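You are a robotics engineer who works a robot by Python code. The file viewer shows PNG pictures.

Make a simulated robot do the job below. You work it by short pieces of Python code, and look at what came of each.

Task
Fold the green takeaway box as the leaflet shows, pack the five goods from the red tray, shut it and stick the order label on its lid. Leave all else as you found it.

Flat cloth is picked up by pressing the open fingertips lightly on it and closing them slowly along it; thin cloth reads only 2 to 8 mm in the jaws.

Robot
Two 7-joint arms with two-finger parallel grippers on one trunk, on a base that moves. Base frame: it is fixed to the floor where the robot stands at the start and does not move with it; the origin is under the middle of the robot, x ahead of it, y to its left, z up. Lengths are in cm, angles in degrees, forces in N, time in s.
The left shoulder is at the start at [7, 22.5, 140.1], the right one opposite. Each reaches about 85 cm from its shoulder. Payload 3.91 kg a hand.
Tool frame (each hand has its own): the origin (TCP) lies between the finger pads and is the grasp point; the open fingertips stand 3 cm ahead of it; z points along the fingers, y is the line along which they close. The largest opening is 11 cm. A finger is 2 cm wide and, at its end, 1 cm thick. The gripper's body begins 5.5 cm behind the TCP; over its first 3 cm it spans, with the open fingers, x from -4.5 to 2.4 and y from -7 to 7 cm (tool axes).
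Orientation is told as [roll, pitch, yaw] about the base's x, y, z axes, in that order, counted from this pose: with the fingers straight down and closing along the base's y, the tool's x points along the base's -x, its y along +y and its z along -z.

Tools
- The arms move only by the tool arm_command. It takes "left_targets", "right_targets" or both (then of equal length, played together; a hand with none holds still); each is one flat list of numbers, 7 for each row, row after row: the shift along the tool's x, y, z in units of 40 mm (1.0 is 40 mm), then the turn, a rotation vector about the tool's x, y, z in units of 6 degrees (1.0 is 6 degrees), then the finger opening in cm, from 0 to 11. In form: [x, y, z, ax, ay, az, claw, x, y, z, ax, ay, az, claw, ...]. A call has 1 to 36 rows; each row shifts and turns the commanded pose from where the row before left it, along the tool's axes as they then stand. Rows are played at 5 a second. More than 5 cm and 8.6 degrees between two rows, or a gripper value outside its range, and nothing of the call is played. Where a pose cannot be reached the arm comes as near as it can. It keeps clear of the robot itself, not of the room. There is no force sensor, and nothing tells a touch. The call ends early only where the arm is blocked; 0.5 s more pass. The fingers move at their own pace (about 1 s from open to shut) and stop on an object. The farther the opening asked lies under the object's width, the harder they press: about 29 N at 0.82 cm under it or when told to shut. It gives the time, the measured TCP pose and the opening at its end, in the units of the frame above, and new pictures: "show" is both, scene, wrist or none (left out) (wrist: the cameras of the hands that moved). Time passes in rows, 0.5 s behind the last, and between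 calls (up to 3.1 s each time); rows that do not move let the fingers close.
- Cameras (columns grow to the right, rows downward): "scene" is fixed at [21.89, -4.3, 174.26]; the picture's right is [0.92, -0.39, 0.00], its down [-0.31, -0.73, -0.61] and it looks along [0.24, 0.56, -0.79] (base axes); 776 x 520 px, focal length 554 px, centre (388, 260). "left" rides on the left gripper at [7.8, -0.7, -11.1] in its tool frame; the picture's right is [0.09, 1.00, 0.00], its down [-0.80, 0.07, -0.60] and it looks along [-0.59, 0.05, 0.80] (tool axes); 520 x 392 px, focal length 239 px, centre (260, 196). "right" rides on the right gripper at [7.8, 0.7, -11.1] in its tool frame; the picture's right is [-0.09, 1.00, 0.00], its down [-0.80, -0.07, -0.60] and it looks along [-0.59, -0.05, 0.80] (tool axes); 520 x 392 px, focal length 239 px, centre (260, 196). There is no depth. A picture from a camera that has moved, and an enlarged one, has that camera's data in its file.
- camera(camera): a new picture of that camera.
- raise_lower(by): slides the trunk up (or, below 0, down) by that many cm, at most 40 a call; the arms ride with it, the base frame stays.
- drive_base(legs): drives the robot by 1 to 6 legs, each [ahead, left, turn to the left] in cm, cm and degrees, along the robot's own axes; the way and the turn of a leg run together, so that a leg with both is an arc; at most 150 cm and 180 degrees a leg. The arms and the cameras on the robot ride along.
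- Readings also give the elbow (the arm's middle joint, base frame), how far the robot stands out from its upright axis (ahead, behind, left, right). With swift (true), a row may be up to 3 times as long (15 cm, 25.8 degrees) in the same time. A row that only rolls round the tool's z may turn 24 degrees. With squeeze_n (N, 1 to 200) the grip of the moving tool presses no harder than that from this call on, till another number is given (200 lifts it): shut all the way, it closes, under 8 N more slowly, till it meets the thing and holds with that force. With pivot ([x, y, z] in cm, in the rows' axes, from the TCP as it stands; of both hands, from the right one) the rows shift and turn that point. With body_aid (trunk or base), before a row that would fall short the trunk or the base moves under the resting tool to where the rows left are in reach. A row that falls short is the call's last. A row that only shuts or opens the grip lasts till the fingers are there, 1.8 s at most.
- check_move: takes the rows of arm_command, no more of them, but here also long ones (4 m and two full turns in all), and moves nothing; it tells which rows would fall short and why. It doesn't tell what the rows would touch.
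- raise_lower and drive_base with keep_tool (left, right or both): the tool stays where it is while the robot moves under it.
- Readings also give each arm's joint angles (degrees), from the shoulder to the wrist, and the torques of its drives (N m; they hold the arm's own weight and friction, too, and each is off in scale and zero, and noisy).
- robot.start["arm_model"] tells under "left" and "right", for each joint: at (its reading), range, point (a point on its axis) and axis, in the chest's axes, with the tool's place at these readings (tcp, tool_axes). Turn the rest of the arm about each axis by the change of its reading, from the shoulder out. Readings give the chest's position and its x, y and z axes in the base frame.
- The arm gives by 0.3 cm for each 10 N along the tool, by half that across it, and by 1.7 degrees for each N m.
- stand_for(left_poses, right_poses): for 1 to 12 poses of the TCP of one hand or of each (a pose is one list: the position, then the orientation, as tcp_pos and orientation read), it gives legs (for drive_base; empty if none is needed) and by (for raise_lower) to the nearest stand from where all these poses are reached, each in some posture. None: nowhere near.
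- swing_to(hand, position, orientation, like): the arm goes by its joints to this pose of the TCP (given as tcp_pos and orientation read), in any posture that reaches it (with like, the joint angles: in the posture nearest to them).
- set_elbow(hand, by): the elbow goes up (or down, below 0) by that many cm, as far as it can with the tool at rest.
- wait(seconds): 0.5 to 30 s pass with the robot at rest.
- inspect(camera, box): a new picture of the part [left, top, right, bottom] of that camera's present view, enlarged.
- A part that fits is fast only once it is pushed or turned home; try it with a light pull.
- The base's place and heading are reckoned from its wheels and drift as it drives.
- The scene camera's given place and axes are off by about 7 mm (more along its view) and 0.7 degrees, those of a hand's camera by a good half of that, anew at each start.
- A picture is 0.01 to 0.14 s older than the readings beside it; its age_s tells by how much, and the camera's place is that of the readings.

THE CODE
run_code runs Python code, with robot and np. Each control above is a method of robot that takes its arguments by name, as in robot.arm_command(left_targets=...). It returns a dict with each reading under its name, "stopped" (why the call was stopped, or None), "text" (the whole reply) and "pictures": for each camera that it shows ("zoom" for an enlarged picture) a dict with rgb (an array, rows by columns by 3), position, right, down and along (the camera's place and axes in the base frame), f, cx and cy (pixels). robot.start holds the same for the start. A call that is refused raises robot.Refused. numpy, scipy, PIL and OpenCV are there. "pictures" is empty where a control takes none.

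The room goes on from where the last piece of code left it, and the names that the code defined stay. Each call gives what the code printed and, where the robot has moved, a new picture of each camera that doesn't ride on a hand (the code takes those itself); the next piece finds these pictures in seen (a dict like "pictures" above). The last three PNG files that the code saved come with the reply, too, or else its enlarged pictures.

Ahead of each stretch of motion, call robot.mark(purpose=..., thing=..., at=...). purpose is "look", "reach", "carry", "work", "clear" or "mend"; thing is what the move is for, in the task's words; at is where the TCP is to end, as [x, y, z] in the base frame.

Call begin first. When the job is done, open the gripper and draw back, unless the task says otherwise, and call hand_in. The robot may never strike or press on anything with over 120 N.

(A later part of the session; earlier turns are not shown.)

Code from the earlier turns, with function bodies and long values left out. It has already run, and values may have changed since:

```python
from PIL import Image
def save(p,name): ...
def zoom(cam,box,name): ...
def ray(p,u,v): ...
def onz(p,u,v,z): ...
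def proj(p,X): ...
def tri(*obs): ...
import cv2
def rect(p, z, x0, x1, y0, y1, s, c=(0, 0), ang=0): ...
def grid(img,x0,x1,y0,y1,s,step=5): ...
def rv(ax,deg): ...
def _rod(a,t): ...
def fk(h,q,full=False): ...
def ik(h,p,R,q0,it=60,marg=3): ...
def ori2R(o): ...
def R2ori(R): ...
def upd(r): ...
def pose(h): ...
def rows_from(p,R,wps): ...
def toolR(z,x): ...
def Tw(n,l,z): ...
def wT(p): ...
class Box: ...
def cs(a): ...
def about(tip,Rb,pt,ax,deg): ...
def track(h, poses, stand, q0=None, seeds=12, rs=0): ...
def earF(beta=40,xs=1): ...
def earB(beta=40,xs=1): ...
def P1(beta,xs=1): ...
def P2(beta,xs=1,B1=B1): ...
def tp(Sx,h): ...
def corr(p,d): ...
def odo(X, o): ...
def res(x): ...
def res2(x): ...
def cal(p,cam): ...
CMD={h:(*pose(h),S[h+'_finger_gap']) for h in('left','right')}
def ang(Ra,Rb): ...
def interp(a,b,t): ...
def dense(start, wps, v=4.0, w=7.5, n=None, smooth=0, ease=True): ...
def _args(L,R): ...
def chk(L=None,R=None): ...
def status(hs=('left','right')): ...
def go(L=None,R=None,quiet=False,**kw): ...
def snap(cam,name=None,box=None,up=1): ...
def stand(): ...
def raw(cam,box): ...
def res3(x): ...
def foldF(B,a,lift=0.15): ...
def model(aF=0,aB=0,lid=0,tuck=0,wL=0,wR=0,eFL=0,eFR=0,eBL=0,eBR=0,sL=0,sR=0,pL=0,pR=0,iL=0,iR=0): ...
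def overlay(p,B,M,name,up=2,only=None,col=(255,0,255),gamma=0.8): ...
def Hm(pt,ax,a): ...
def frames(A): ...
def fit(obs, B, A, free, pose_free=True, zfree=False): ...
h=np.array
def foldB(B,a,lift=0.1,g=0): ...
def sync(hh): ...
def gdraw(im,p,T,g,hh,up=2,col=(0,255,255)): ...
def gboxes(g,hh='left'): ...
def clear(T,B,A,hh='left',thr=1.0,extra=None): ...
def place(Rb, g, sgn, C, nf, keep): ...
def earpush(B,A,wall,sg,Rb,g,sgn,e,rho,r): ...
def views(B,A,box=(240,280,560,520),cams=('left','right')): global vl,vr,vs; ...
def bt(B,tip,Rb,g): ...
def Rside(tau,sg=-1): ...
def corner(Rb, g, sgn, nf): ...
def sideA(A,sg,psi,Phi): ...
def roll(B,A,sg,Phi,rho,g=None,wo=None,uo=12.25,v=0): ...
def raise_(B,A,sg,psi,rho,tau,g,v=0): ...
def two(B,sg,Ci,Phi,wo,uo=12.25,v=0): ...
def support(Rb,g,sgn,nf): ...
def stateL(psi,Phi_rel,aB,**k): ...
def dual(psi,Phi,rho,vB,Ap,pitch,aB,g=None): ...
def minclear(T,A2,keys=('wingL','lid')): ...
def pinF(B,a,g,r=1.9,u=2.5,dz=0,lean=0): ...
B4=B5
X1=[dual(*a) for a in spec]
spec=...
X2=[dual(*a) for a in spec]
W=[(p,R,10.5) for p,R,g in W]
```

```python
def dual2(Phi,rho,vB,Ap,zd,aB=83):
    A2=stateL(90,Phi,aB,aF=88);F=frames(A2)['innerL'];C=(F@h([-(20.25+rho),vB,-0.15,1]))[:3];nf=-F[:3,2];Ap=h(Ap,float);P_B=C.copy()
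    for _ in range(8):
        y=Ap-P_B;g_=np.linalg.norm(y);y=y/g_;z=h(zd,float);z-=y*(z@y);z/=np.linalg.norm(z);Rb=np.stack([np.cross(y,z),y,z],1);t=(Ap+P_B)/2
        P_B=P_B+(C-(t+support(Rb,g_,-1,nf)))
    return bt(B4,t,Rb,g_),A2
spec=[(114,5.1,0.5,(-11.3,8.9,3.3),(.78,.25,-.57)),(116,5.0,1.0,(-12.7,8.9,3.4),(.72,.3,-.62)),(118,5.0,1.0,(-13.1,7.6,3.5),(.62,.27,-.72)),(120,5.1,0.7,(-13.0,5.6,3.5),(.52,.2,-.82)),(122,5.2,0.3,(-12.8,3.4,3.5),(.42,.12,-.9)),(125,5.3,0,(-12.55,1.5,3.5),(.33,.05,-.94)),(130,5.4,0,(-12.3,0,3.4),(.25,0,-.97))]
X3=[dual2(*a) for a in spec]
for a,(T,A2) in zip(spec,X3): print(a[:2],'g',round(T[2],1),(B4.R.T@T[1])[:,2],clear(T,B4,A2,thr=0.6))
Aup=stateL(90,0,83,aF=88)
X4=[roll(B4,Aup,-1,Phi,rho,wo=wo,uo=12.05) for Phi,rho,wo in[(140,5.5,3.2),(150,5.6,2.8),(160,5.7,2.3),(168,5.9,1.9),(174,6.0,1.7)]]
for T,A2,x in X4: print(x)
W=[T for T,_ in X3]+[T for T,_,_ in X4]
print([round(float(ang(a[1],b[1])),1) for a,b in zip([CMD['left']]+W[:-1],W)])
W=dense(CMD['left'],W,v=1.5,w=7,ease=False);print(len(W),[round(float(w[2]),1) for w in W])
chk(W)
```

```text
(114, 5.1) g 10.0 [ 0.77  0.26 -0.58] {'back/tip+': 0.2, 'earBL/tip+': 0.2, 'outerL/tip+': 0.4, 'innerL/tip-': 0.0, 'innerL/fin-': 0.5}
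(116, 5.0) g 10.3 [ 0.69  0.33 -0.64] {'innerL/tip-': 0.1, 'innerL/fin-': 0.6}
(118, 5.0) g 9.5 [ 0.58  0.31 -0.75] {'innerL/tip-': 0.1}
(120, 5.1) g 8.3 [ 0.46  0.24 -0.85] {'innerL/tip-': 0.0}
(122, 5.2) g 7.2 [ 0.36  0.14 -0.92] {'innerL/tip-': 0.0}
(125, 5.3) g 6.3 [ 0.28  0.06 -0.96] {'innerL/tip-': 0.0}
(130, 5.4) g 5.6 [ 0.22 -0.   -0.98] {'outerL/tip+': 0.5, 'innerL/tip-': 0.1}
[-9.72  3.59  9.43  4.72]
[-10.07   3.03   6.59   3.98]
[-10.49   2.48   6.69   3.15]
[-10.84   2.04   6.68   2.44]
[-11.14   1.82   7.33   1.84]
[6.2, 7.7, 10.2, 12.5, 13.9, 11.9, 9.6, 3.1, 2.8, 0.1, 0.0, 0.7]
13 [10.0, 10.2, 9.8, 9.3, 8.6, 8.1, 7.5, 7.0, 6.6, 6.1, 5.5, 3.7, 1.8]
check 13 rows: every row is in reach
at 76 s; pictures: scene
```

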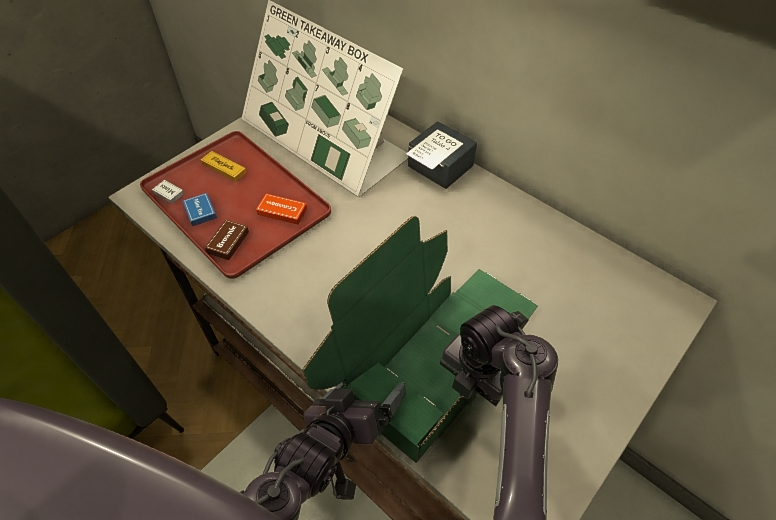

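```python
W=dense(CMD['left'],[T for T,_ in X3],v=1.5,w=7,ease=False)+[T for T,_,_ in X4[:3]]
W+=[bt(B4,(-10.9,0,1.9),Rside(4),2.4),bt(B4,(-11.15,0,1.6),Rside(2),1.8)]
W[0]=(W[0][0],W[0][1],9.9);W[1]=(W[1][0],W[1][1],9.9)
robot.mark(purpose='work',thing='green takeaway box, left inner wall',at=list(map(float,W[-1][0])))
go(W);status(['right'])
A=stateL(90,172,84,aF=88,pL=95,iL=77)
views(B4,A,box=(290,300,520,490))
```

```text
t 80.6
left T [43.33 10.32 86.67] err(tool) [ 0.22 -0.21  0.03] 0.5 gap 1.85 q [  5.  -7. -38.  77.  30. -82.  79.] tau [4.7, -7.51, 0.47, 5.59, 0.04, -0.35, -0.06]
right T [57.12  2.63 87.26] err(tool) [ 0.12  0.29 -0.48] 0.1 gap 0.28 q [  20.    3.  -10.   65.  -48.  -79. -104.] tau [14.5, -1.14, 1.22, 6.93, -0.16, -0.18, 0.05]
at 81 s; pictures: scene, a.png, b.png, c.png
```

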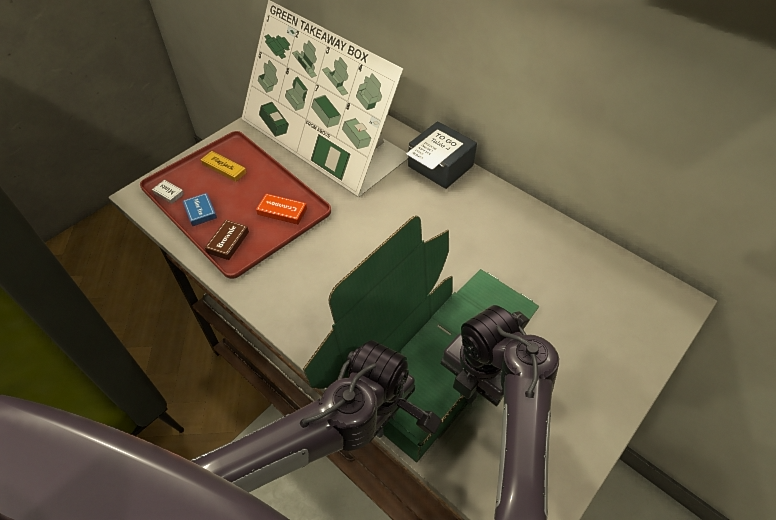

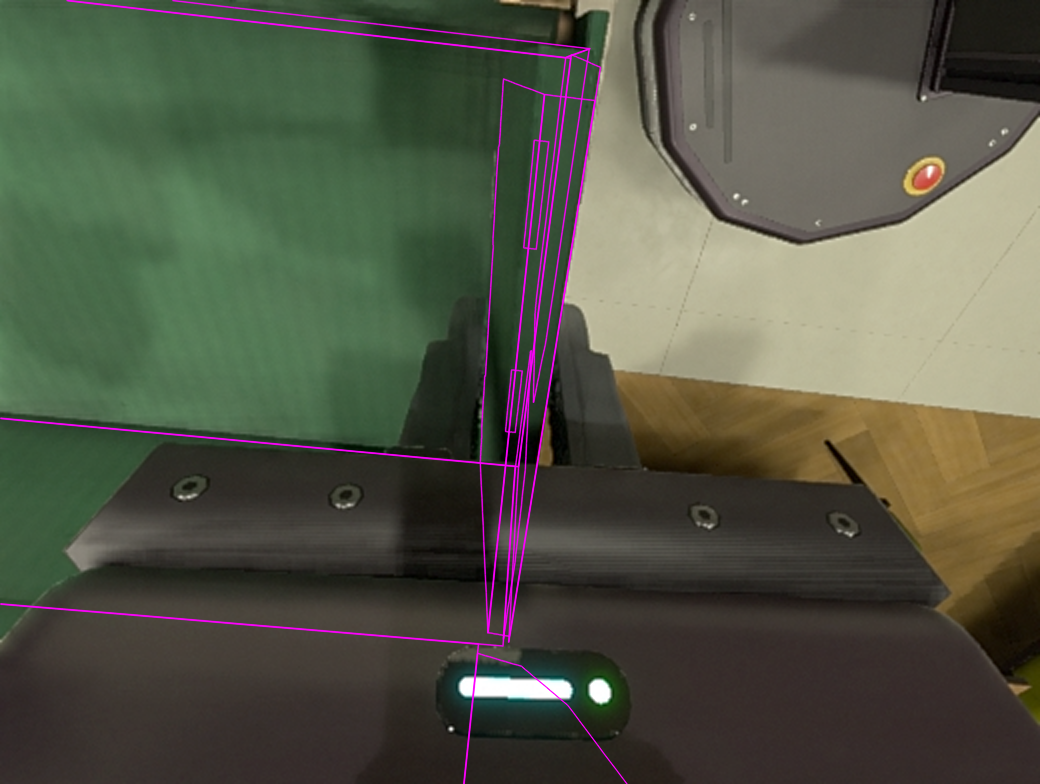

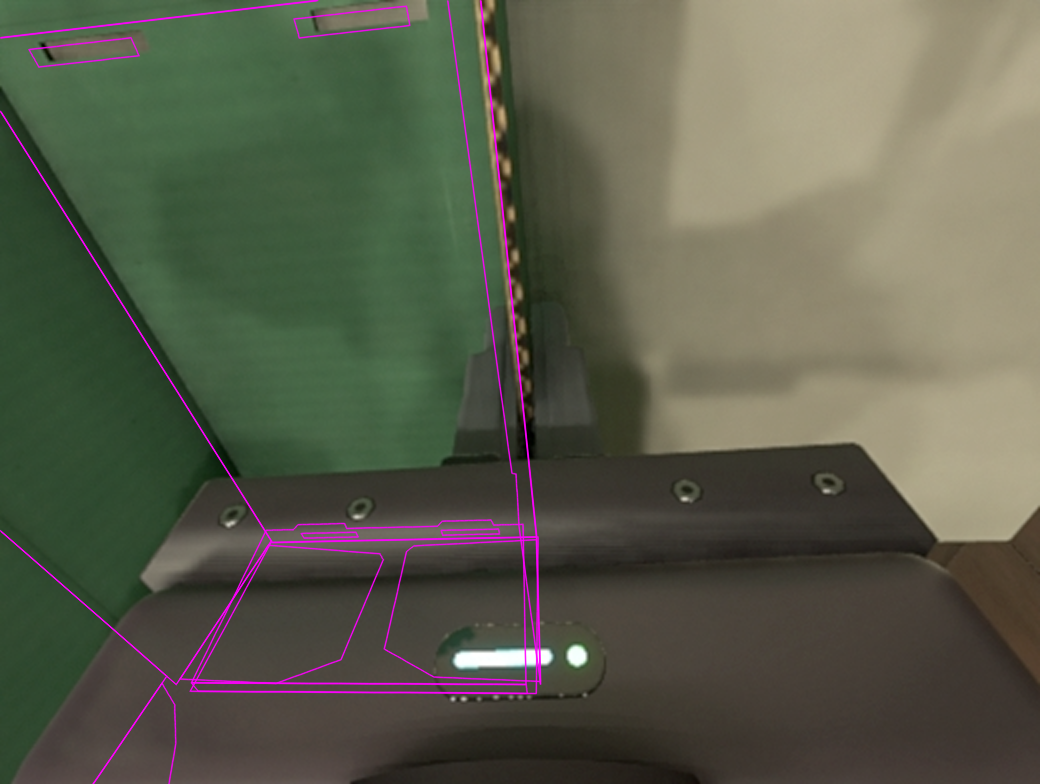

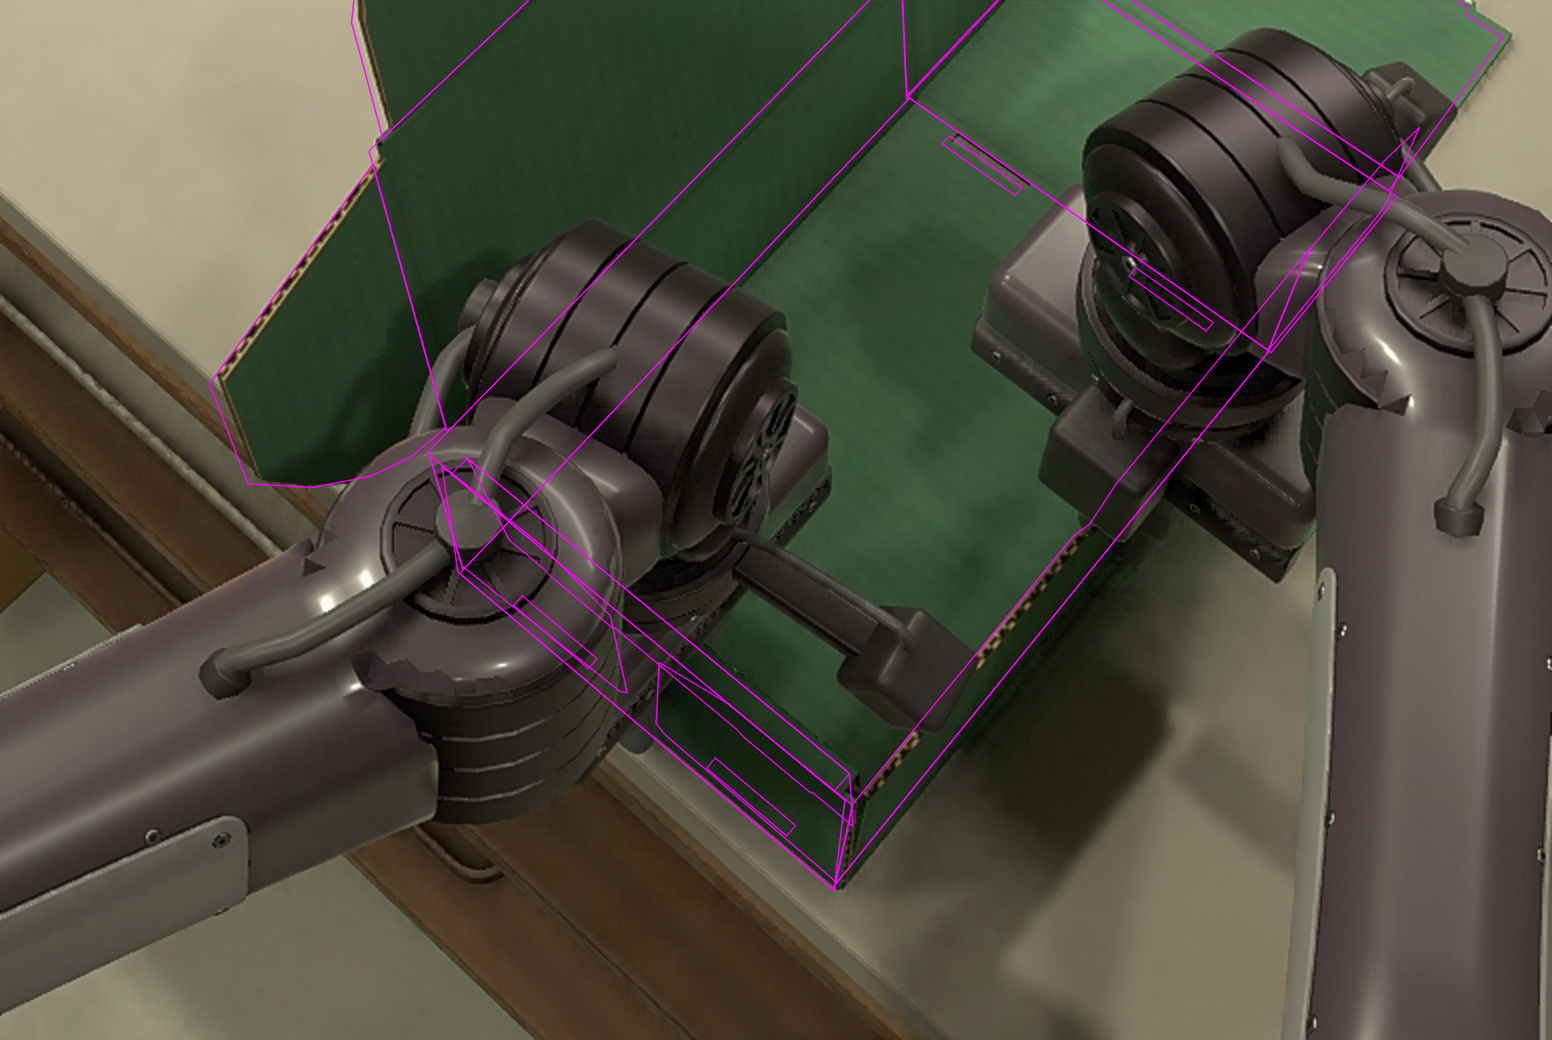

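```python
W=[bt(B4,(-11.3,0,1.55),Rside(0.5),1.0),bt(B4,(-11.35,0,1.5),Rside(0),0)];W+=[W[-1]]
robot.mark(purpose='work',thing='green takeaway box, left tabs',at=list(map(float,bt(B4,(-11.35,0,1.0),Rside(0),0)[0])))
go(W)
q1=snap('left','a.png',[200,0,340,110],up=2)
W=[bt(B4,(-11.35,0,w_),Rside(0),0) for w_ in(1.25,1.0,0.85)]
go(W);status(['right'])
q2=snap('left','b.png',[200,0,340,110],up=2);q3=snap('scene','c.png',[370,405,450,475])
```

```text
t 81.4
left T [43.14 10.49 86.61] err(tool) [ 0.04 -0.12 -0.01] 0.3 gap 0.88 q [  6.  -8. -38.  76.  30. -84.  79.] tau [6.14, -8.88, 0.77, 5.15, -0.08, -0.09, -0.09]
t 82.2
left T [43.14 10.49 86.6 ] err(tool) [ 0.04 -0.12 -0.65] 0.3 gap 0.88 q [  6.  -7. -37.  76.  25. -84.  83.] tau [2.55, -5.79, -1.3, 1.49, -0.2, 0.48, 0.09]
right T [57.11  2.65 87.26] err(tool) [ 0.1   0.27 -0.48] 0.1 gap 0.28 q [  20.    3.  -10.   64.  -48.  -79. -105.] tau [14.13, -1.81, 0.73, 7.1, -0.56, -0.26, 0.06]
at 82 s; pictures: scene, a.png, b.png, c.png
```

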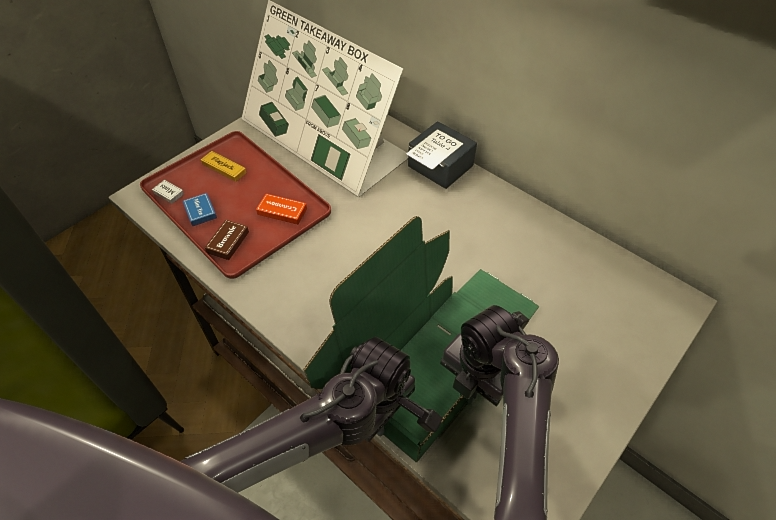

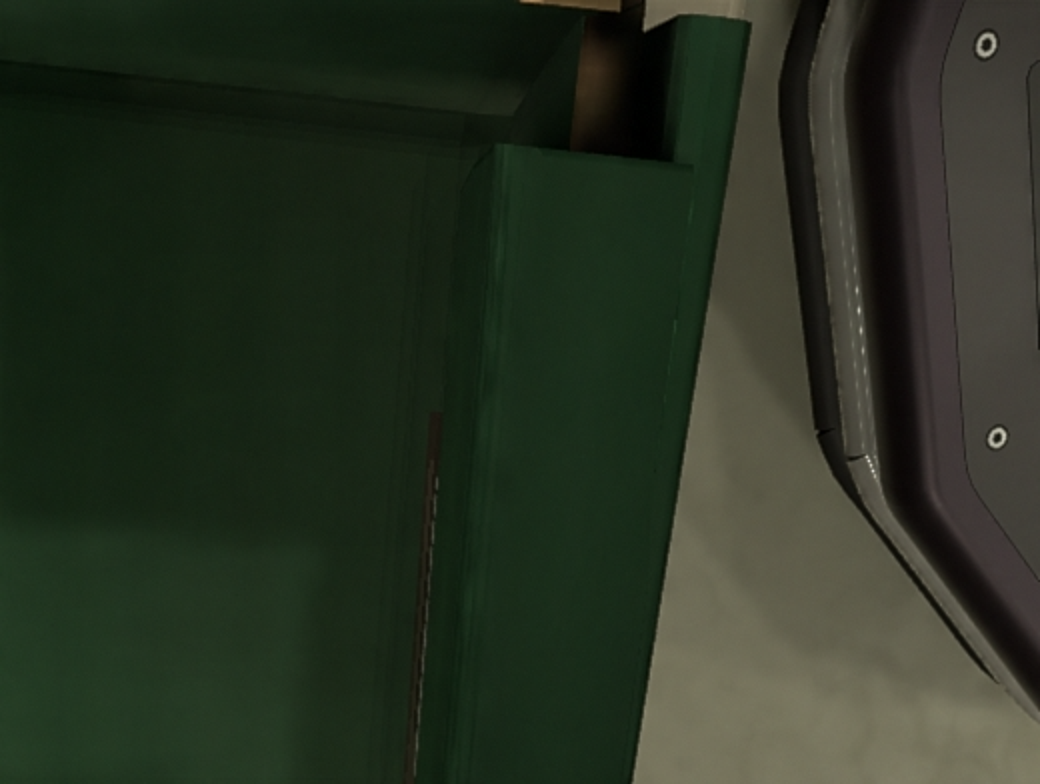

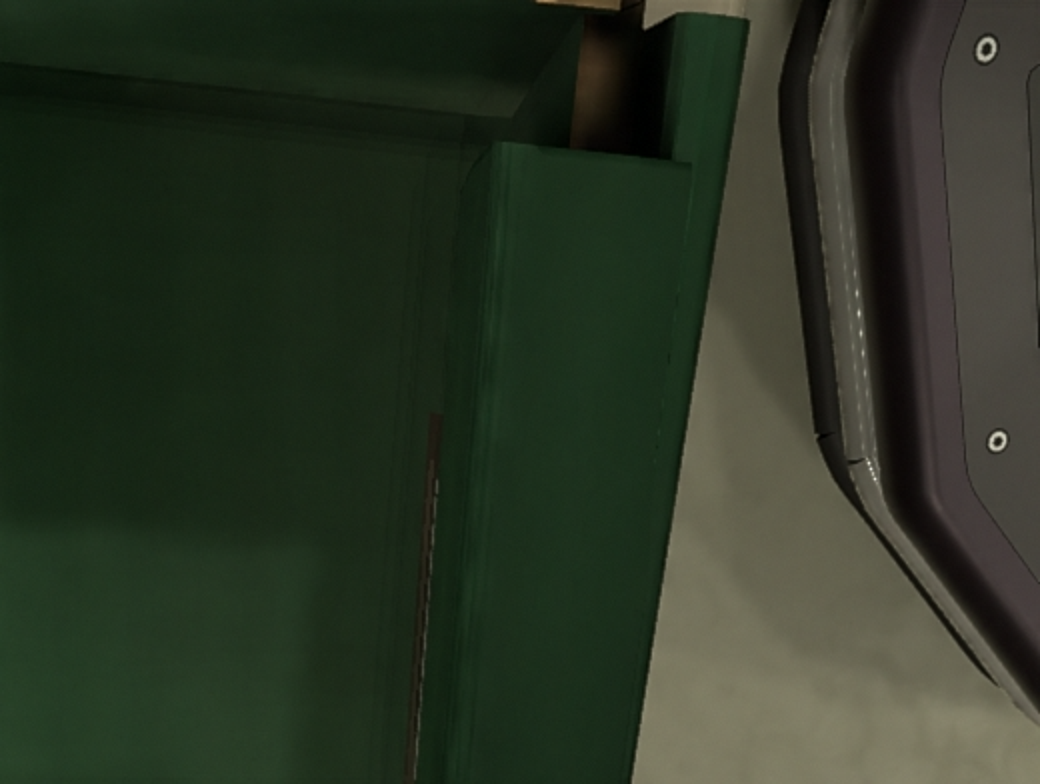

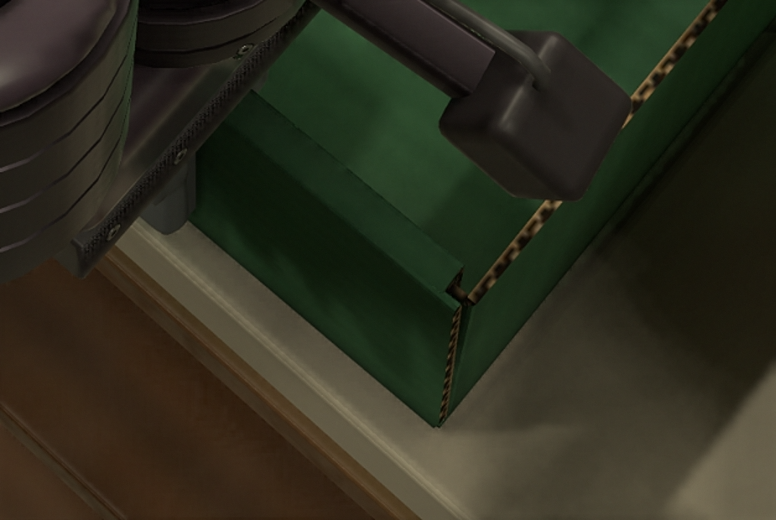

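```python
W=[bt(B4,(-11.3,0,1.4),Rside(0),0),bt(B4,(-11.1,0,1.5),Rside(0),3.0)];W+=[W[-1]]
robot.mark(purpose='work',thing='green takeaway box, check the left tabs',at=list(map(float,W[-1][0])))
go(W)
q2=snap('left','b.png',[170,0,370,240],up=2);q3=snap('scene','c.png',[370,405,450,475])
```

```text
t 83.8
left T [43.39 10.58 86.61] err(tool) [-0.05 -0.12 -0.01] 0.2 gap 2.98 q [  6.  -7. -37.  76.  25. -84.  82.] tau [5.34, -8.5, 0.39, 5.97, -0.03, -0.25, -0.07]
at 84 s; pictures: scene, b.png, c.png
```

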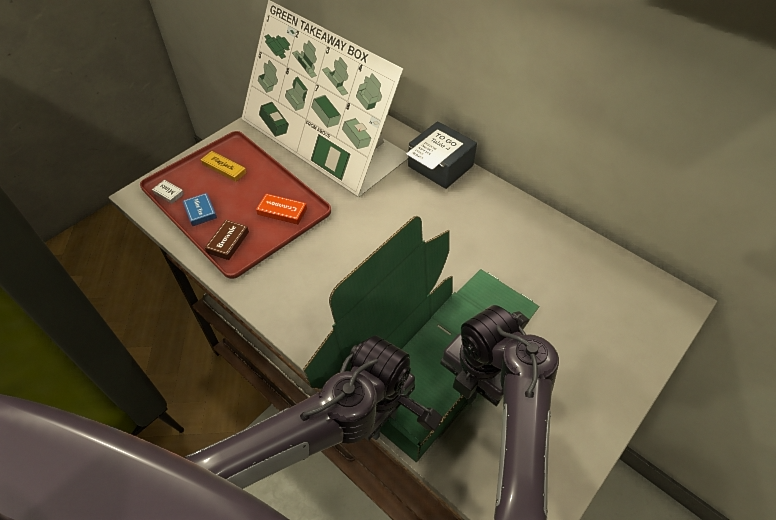

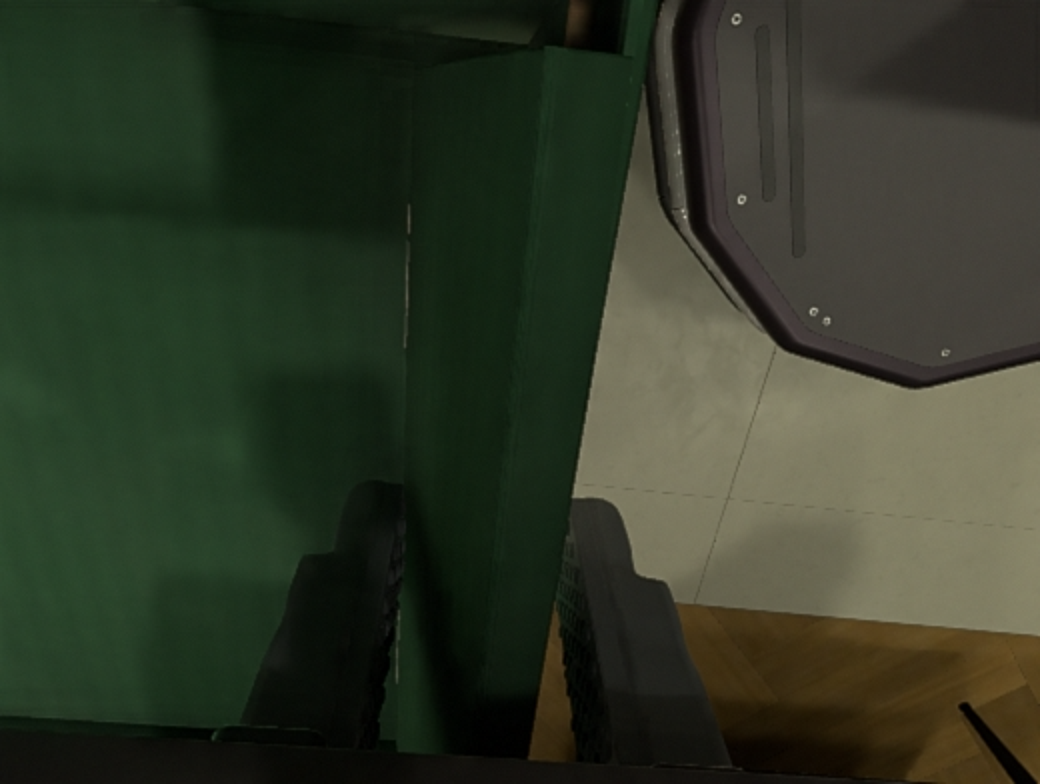

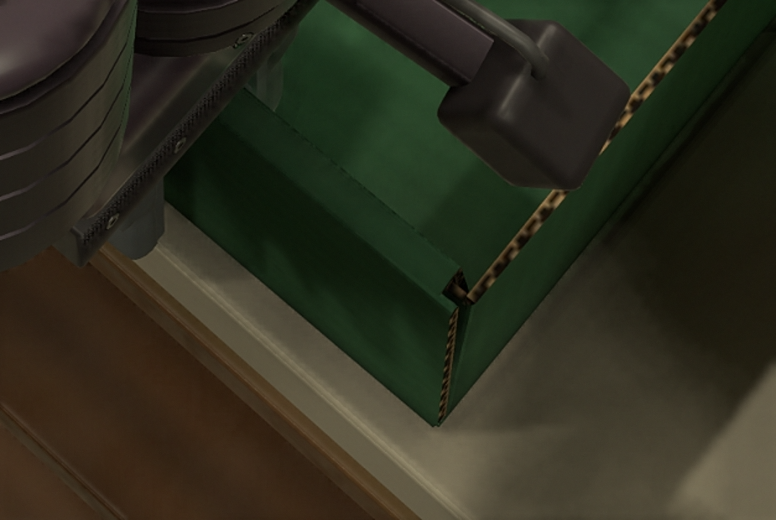

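```python
def bright(p,name,g=0.5,up=2):
    im=np.asarray(p['rgb']).astype(float);im=(255*np.clip(im/255*1.5,0,1)**g).astype(np.uint8);Image.fromarray(cv2.resize(im,None,fx=up,fy=up,interpolation=cv2.INTER_CUBIC)).save(name)
q4=snap('left',None,[230,0,320,68]);bright(q4,'a.png')
q5=snap('scene',None,[400,425,440,465]);bright(q5,'b.png');print(q5['f'],q4['f'])
```

```text
7204.4 1378.3
at 84 s; pictures: a.png, b.png
```

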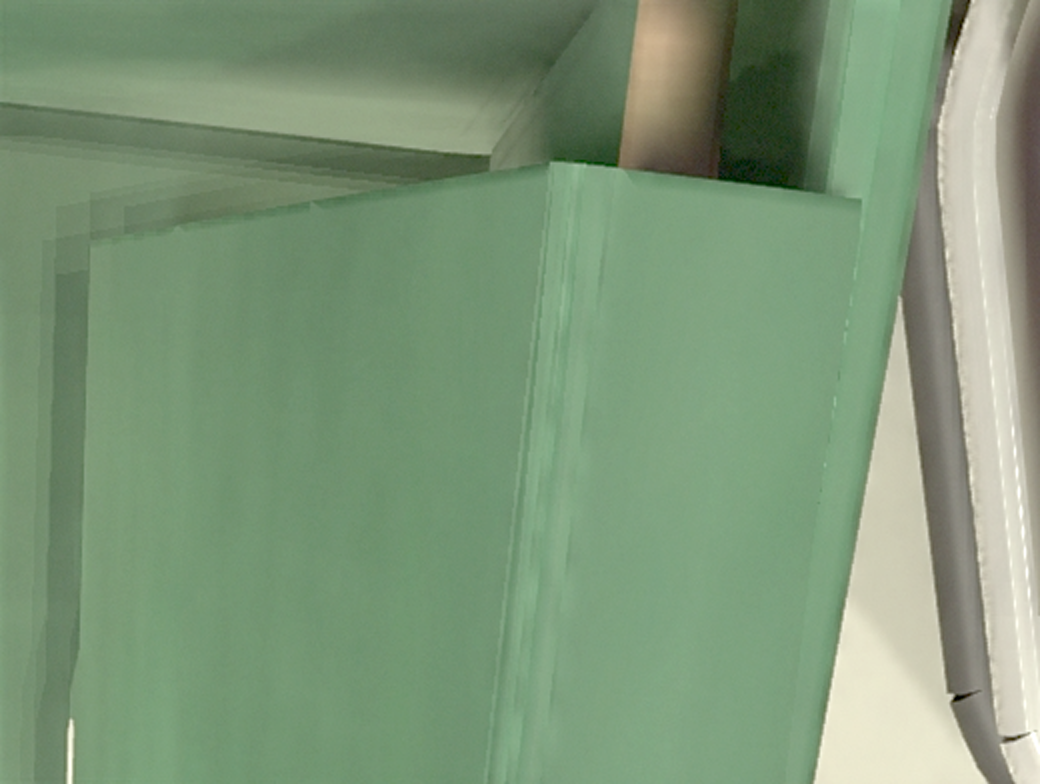

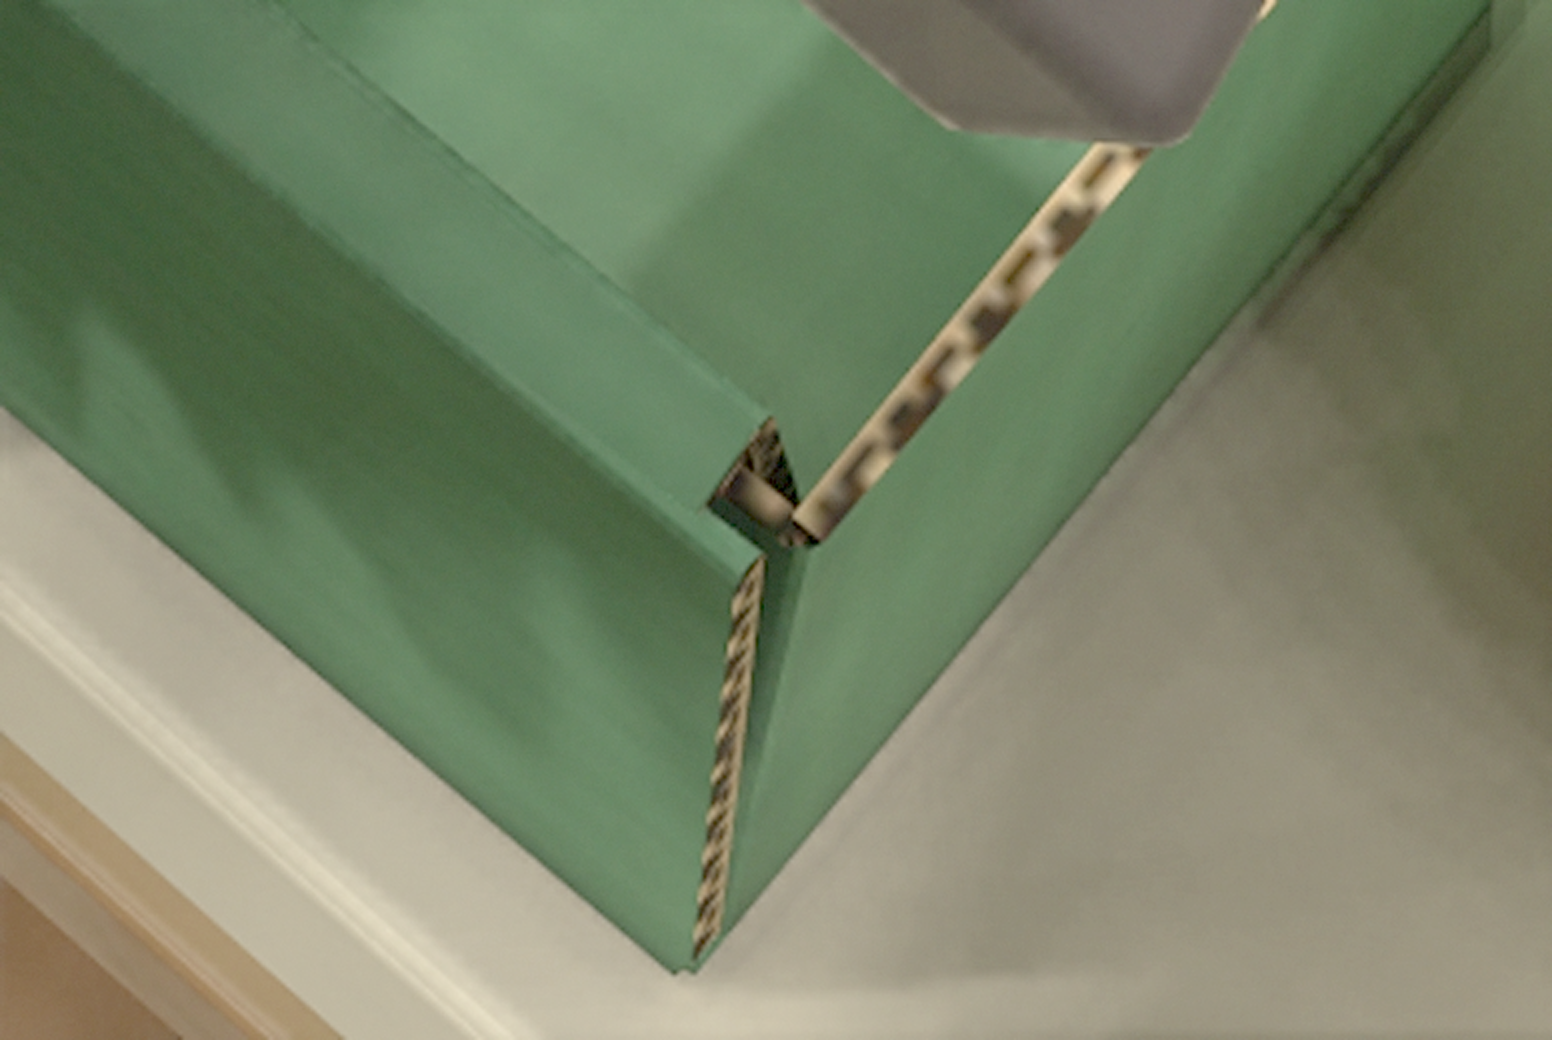

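```python
import inspect as _i
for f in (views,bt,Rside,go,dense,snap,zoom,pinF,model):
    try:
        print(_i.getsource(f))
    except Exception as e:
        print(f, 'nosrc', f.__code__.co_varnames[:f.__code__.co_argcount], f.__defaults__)
print(CMD)
```

```text
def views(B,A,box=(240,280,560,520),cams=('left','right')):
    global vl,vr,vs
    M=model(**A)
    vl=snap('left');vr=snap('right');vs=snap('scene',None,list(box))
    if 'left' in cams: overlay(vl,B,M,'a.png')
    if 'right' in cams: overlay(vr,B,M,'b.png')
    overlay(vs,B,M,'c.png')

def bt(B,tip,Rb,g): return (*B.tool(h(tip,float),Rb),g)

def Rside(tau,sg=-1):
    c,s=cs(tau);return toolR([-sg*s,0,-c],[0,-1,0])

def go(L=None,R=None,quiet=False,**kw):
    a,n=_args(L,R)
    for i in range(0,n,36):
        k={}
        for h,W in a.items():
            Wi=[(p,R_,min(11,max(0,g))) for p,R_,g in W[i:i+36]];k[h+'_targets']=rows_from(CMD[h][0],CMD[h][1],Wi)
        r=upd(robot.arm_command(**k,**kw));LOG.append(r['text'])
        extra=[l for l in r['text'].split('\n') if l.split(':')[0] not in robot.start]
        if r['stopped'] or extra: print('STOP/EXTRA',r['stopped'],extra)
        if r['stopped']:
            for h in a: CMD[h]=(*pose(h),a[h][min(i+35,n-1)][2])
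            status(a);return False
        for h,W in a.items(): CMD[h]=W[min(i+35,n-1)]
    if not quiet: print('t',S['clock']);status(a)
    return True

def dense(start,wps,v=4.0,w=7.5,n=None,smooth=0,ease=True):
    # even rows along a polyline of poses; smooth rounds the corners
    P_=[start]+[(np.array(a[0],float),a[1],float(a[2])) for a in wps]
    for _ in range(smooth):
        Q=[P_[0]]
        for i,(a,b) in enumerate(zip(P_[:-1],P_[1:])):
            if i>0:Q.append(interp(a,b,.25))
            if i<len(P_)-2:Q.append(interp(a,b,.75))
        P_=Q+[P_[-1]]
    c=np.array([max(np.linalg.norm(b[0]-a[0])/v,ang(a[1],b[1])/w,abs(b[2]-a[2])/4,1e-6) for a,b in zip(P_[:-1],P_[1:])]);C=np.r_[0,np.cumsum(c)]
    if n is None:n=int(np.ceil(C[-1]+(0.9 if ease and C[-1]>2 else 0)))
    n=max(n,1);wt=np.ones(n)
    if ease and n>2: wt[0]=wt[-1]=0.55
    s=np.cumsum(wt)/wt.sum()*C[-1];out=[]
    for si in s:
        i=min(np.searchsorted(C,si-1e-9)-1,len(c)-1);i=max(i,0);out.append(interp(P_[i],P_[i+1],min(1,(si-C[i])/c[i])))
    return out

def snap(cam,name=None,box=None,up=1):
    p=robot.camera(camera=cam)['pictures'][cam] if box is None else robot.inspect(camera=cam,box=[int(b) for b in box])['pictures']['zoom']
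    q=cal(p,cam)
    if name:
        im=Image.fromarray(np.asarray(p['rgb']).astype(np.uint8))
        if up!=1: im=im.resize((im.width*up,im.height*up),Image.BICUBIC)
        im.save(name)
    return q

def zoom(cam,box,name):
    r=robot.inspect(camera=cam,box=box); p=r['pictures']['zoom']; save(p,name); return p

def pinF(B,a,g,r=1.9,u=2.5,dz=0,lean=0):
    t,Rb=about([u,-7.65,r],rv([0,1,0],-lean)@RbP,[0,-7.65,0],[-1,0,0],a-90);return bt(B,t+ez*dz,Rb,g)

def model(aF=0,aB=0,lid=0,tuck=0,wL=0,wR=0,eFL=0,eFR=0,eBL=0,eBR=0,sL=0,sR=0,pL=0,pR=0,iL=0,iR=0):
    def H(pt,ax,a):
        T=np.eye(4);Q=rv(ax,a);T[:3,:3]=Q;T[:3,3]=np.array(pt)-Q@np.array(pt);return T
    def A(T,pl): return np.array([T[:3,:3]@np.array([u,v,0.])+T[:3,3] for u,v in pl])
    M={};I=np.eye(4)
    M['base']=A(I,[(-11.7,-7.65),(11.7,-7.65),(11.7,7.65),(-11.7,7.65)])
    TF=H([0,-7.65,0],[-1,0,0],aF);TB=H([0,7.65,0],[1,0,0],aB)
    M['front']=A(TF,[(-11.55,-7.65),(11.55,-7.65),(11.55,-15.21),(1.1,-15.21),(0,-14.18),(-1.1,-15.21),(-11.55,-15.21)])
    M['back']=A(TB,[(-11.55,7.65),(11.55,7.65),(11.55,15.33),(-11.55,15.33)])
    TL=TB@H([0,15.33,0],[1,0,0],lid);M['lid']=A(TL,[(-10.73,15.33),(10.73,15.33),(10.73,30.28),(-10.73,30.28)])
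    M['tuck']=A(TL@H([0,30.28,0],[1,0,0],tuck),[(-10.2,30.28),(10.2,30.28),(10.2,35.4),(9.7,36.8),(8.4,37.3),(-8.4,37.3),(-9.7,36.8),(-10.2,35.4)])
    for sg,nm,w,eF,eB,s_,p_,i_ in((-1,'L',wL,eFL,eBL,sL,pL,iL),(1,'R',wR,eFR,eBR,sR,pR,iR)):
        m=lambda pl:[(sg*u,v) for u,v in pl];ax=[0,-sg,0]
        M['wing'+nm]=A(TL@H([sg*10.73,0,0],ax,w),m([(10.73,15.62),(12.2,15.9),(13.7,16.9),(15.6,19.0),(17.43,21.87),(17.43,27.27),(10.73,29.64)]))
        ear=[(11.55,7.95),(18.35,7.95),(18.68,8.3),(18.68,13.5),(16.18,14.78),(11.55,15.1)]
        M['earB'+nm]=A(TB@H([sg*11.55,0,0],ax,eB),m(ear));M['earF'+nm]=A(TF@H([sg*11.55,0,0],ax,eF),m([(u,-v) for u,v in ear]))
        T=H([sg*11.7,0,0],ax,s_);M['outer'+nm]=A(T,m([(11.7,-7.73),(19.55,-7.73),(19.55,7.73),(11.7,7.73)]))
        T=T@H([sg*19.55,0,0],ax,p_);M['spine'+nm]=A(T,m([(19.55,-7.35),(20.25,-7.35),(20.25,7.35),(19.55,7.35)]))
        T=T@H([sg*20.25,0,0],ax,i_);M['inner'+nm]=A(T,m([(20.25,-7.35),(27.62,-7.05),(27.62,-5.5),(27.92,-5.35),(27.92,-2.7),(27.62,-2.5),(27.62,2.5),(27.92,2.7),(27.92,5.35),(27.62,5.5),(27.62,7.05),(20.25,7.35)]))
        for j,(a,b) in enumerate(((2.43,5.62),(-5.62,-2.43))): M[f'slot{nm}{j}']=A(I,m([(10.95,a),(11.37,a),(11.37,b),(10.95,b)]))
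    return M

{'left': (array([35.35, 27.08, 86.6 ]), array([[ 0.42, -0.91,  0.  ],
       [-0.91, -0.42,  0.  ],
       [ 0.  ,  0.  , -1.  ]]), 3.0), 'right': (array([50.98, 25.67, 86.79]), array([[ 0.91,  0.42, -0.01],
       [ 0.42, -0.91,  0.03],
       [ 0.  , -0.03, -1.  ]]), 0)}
at 84 s; pictures: none, as the robot has not moved
```

```python
a=snap('left','a.png',None,2); b=snap('right','b.png',None,2); c=snap('scene','c.png',[240,280,560,520])
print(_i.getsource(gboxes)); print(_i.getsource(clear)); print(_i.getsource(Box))
```

```text
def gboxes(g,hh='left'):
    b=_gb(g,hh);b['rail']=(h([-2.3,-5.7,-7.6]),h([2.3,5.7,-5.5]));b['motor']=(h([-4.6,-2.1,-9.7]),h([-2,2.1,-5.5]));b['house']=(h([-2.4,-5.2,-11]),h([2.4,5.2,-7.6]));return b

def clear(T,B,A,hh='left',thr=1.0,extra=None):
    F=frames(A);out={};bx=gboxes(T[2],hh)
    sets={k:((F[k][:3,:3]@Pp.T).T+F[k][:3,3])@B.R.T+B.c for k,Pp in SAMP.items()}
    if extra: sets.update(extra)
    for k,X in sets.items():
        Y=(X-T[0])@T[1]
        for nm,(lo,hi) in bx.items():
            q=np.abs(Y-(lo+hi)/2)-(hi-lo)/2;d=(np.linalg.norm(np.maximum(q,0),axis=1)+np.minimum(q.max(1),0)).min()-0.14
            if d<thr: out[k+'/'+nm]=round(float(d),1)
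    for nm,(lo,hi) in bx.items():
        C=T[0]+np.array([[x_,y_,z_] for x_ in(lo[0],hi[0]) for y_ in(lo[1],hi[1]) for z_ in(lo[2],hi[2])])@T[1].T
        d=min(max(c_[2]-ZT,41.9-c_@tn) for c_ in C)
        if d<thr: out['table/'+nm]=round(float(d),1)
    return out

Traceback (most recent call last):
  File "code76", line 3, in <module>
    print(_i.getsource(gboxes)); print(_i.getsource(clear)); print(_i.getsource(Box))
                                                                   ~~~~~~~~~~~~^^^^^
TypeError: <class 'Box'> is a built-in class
at 84 s; pictures: a.png, b.png, c.png
```

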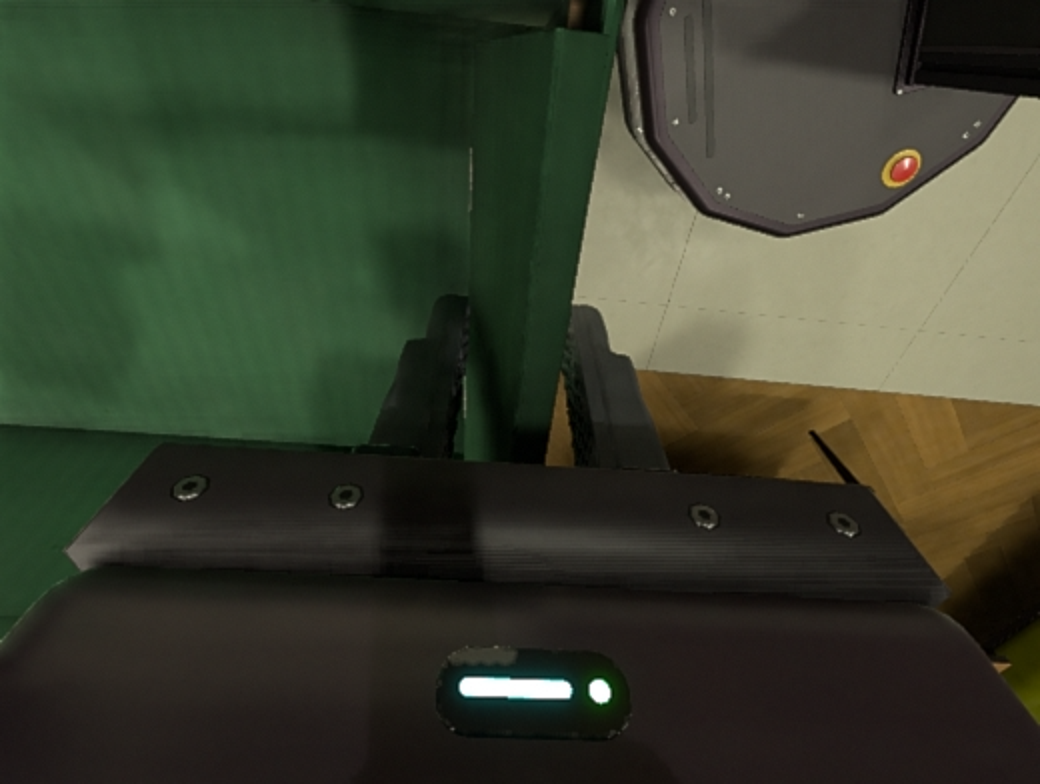

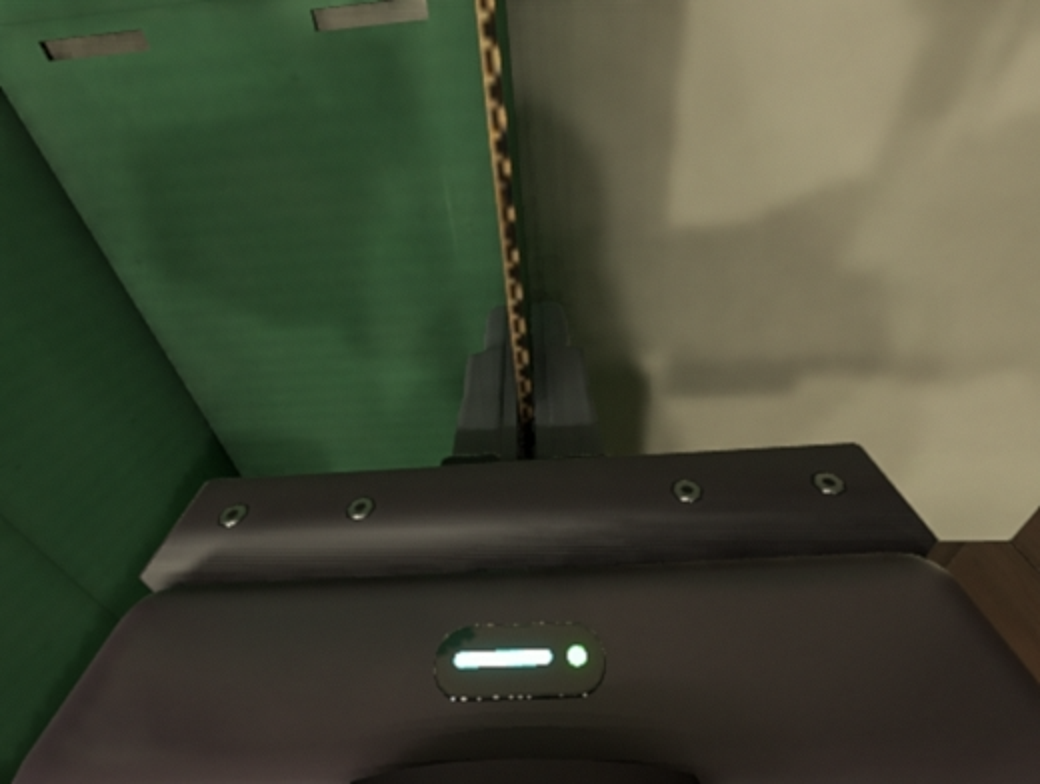

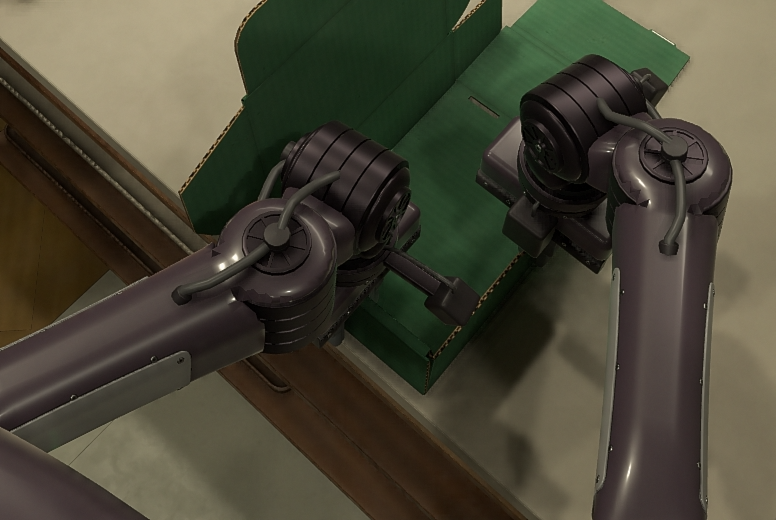

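```python
z1=snap('left','a.png',[250,0,336,65],2); z2=snap('scene','b.png',[385,435,450,480],2); z3=snap('left','c.png',[205,55,295,125],2)
for z in (z1,z2,z3): print(np.asarray(z['rgb']).shape,z['f'],z['cx'],z['cy'])
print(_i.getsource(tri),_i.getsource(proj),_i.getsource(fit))
```

```text
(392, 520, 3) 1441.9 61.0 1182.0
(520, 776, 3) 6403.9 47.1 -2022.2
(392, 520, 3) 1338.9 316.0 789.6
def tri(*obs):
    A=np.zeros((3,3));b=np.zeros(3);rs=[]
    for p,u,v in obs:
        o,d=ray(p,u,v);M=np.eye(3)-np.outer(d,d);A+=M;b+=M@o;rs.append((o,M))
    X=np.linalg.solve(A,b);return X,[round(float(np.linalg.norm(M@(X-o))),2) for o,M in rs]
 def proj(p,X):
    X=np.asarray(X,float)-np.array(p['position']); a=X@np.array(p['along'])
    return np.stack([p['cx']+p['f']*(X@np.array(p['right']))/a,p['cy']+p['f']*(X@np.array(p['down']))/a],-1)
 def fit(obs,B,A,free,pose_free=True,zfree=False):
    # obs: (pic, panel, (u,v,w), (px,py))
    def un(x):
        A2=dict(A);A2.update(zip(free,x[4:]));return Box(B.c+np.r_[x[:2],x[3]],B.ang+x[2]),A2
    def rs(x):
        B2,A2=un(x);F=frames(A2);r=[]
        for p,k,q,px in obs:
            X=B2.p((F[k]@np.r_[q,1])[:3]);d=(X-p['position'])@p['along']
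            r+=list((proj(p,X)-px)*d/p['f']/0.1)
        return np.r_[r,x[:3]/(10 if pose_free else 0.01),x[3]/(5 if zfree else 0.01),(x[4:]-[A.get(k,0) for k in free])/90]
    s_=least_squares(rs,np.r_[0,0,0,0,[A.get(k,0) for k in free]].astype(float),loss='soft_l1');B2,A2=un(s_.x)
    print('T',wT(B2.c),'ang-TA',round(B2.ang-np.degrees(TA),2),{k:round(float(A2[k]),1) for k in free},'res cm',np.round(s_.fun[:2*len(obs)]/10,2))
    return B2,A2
at 84 s; pictures: a.png, b.png, c.png
```

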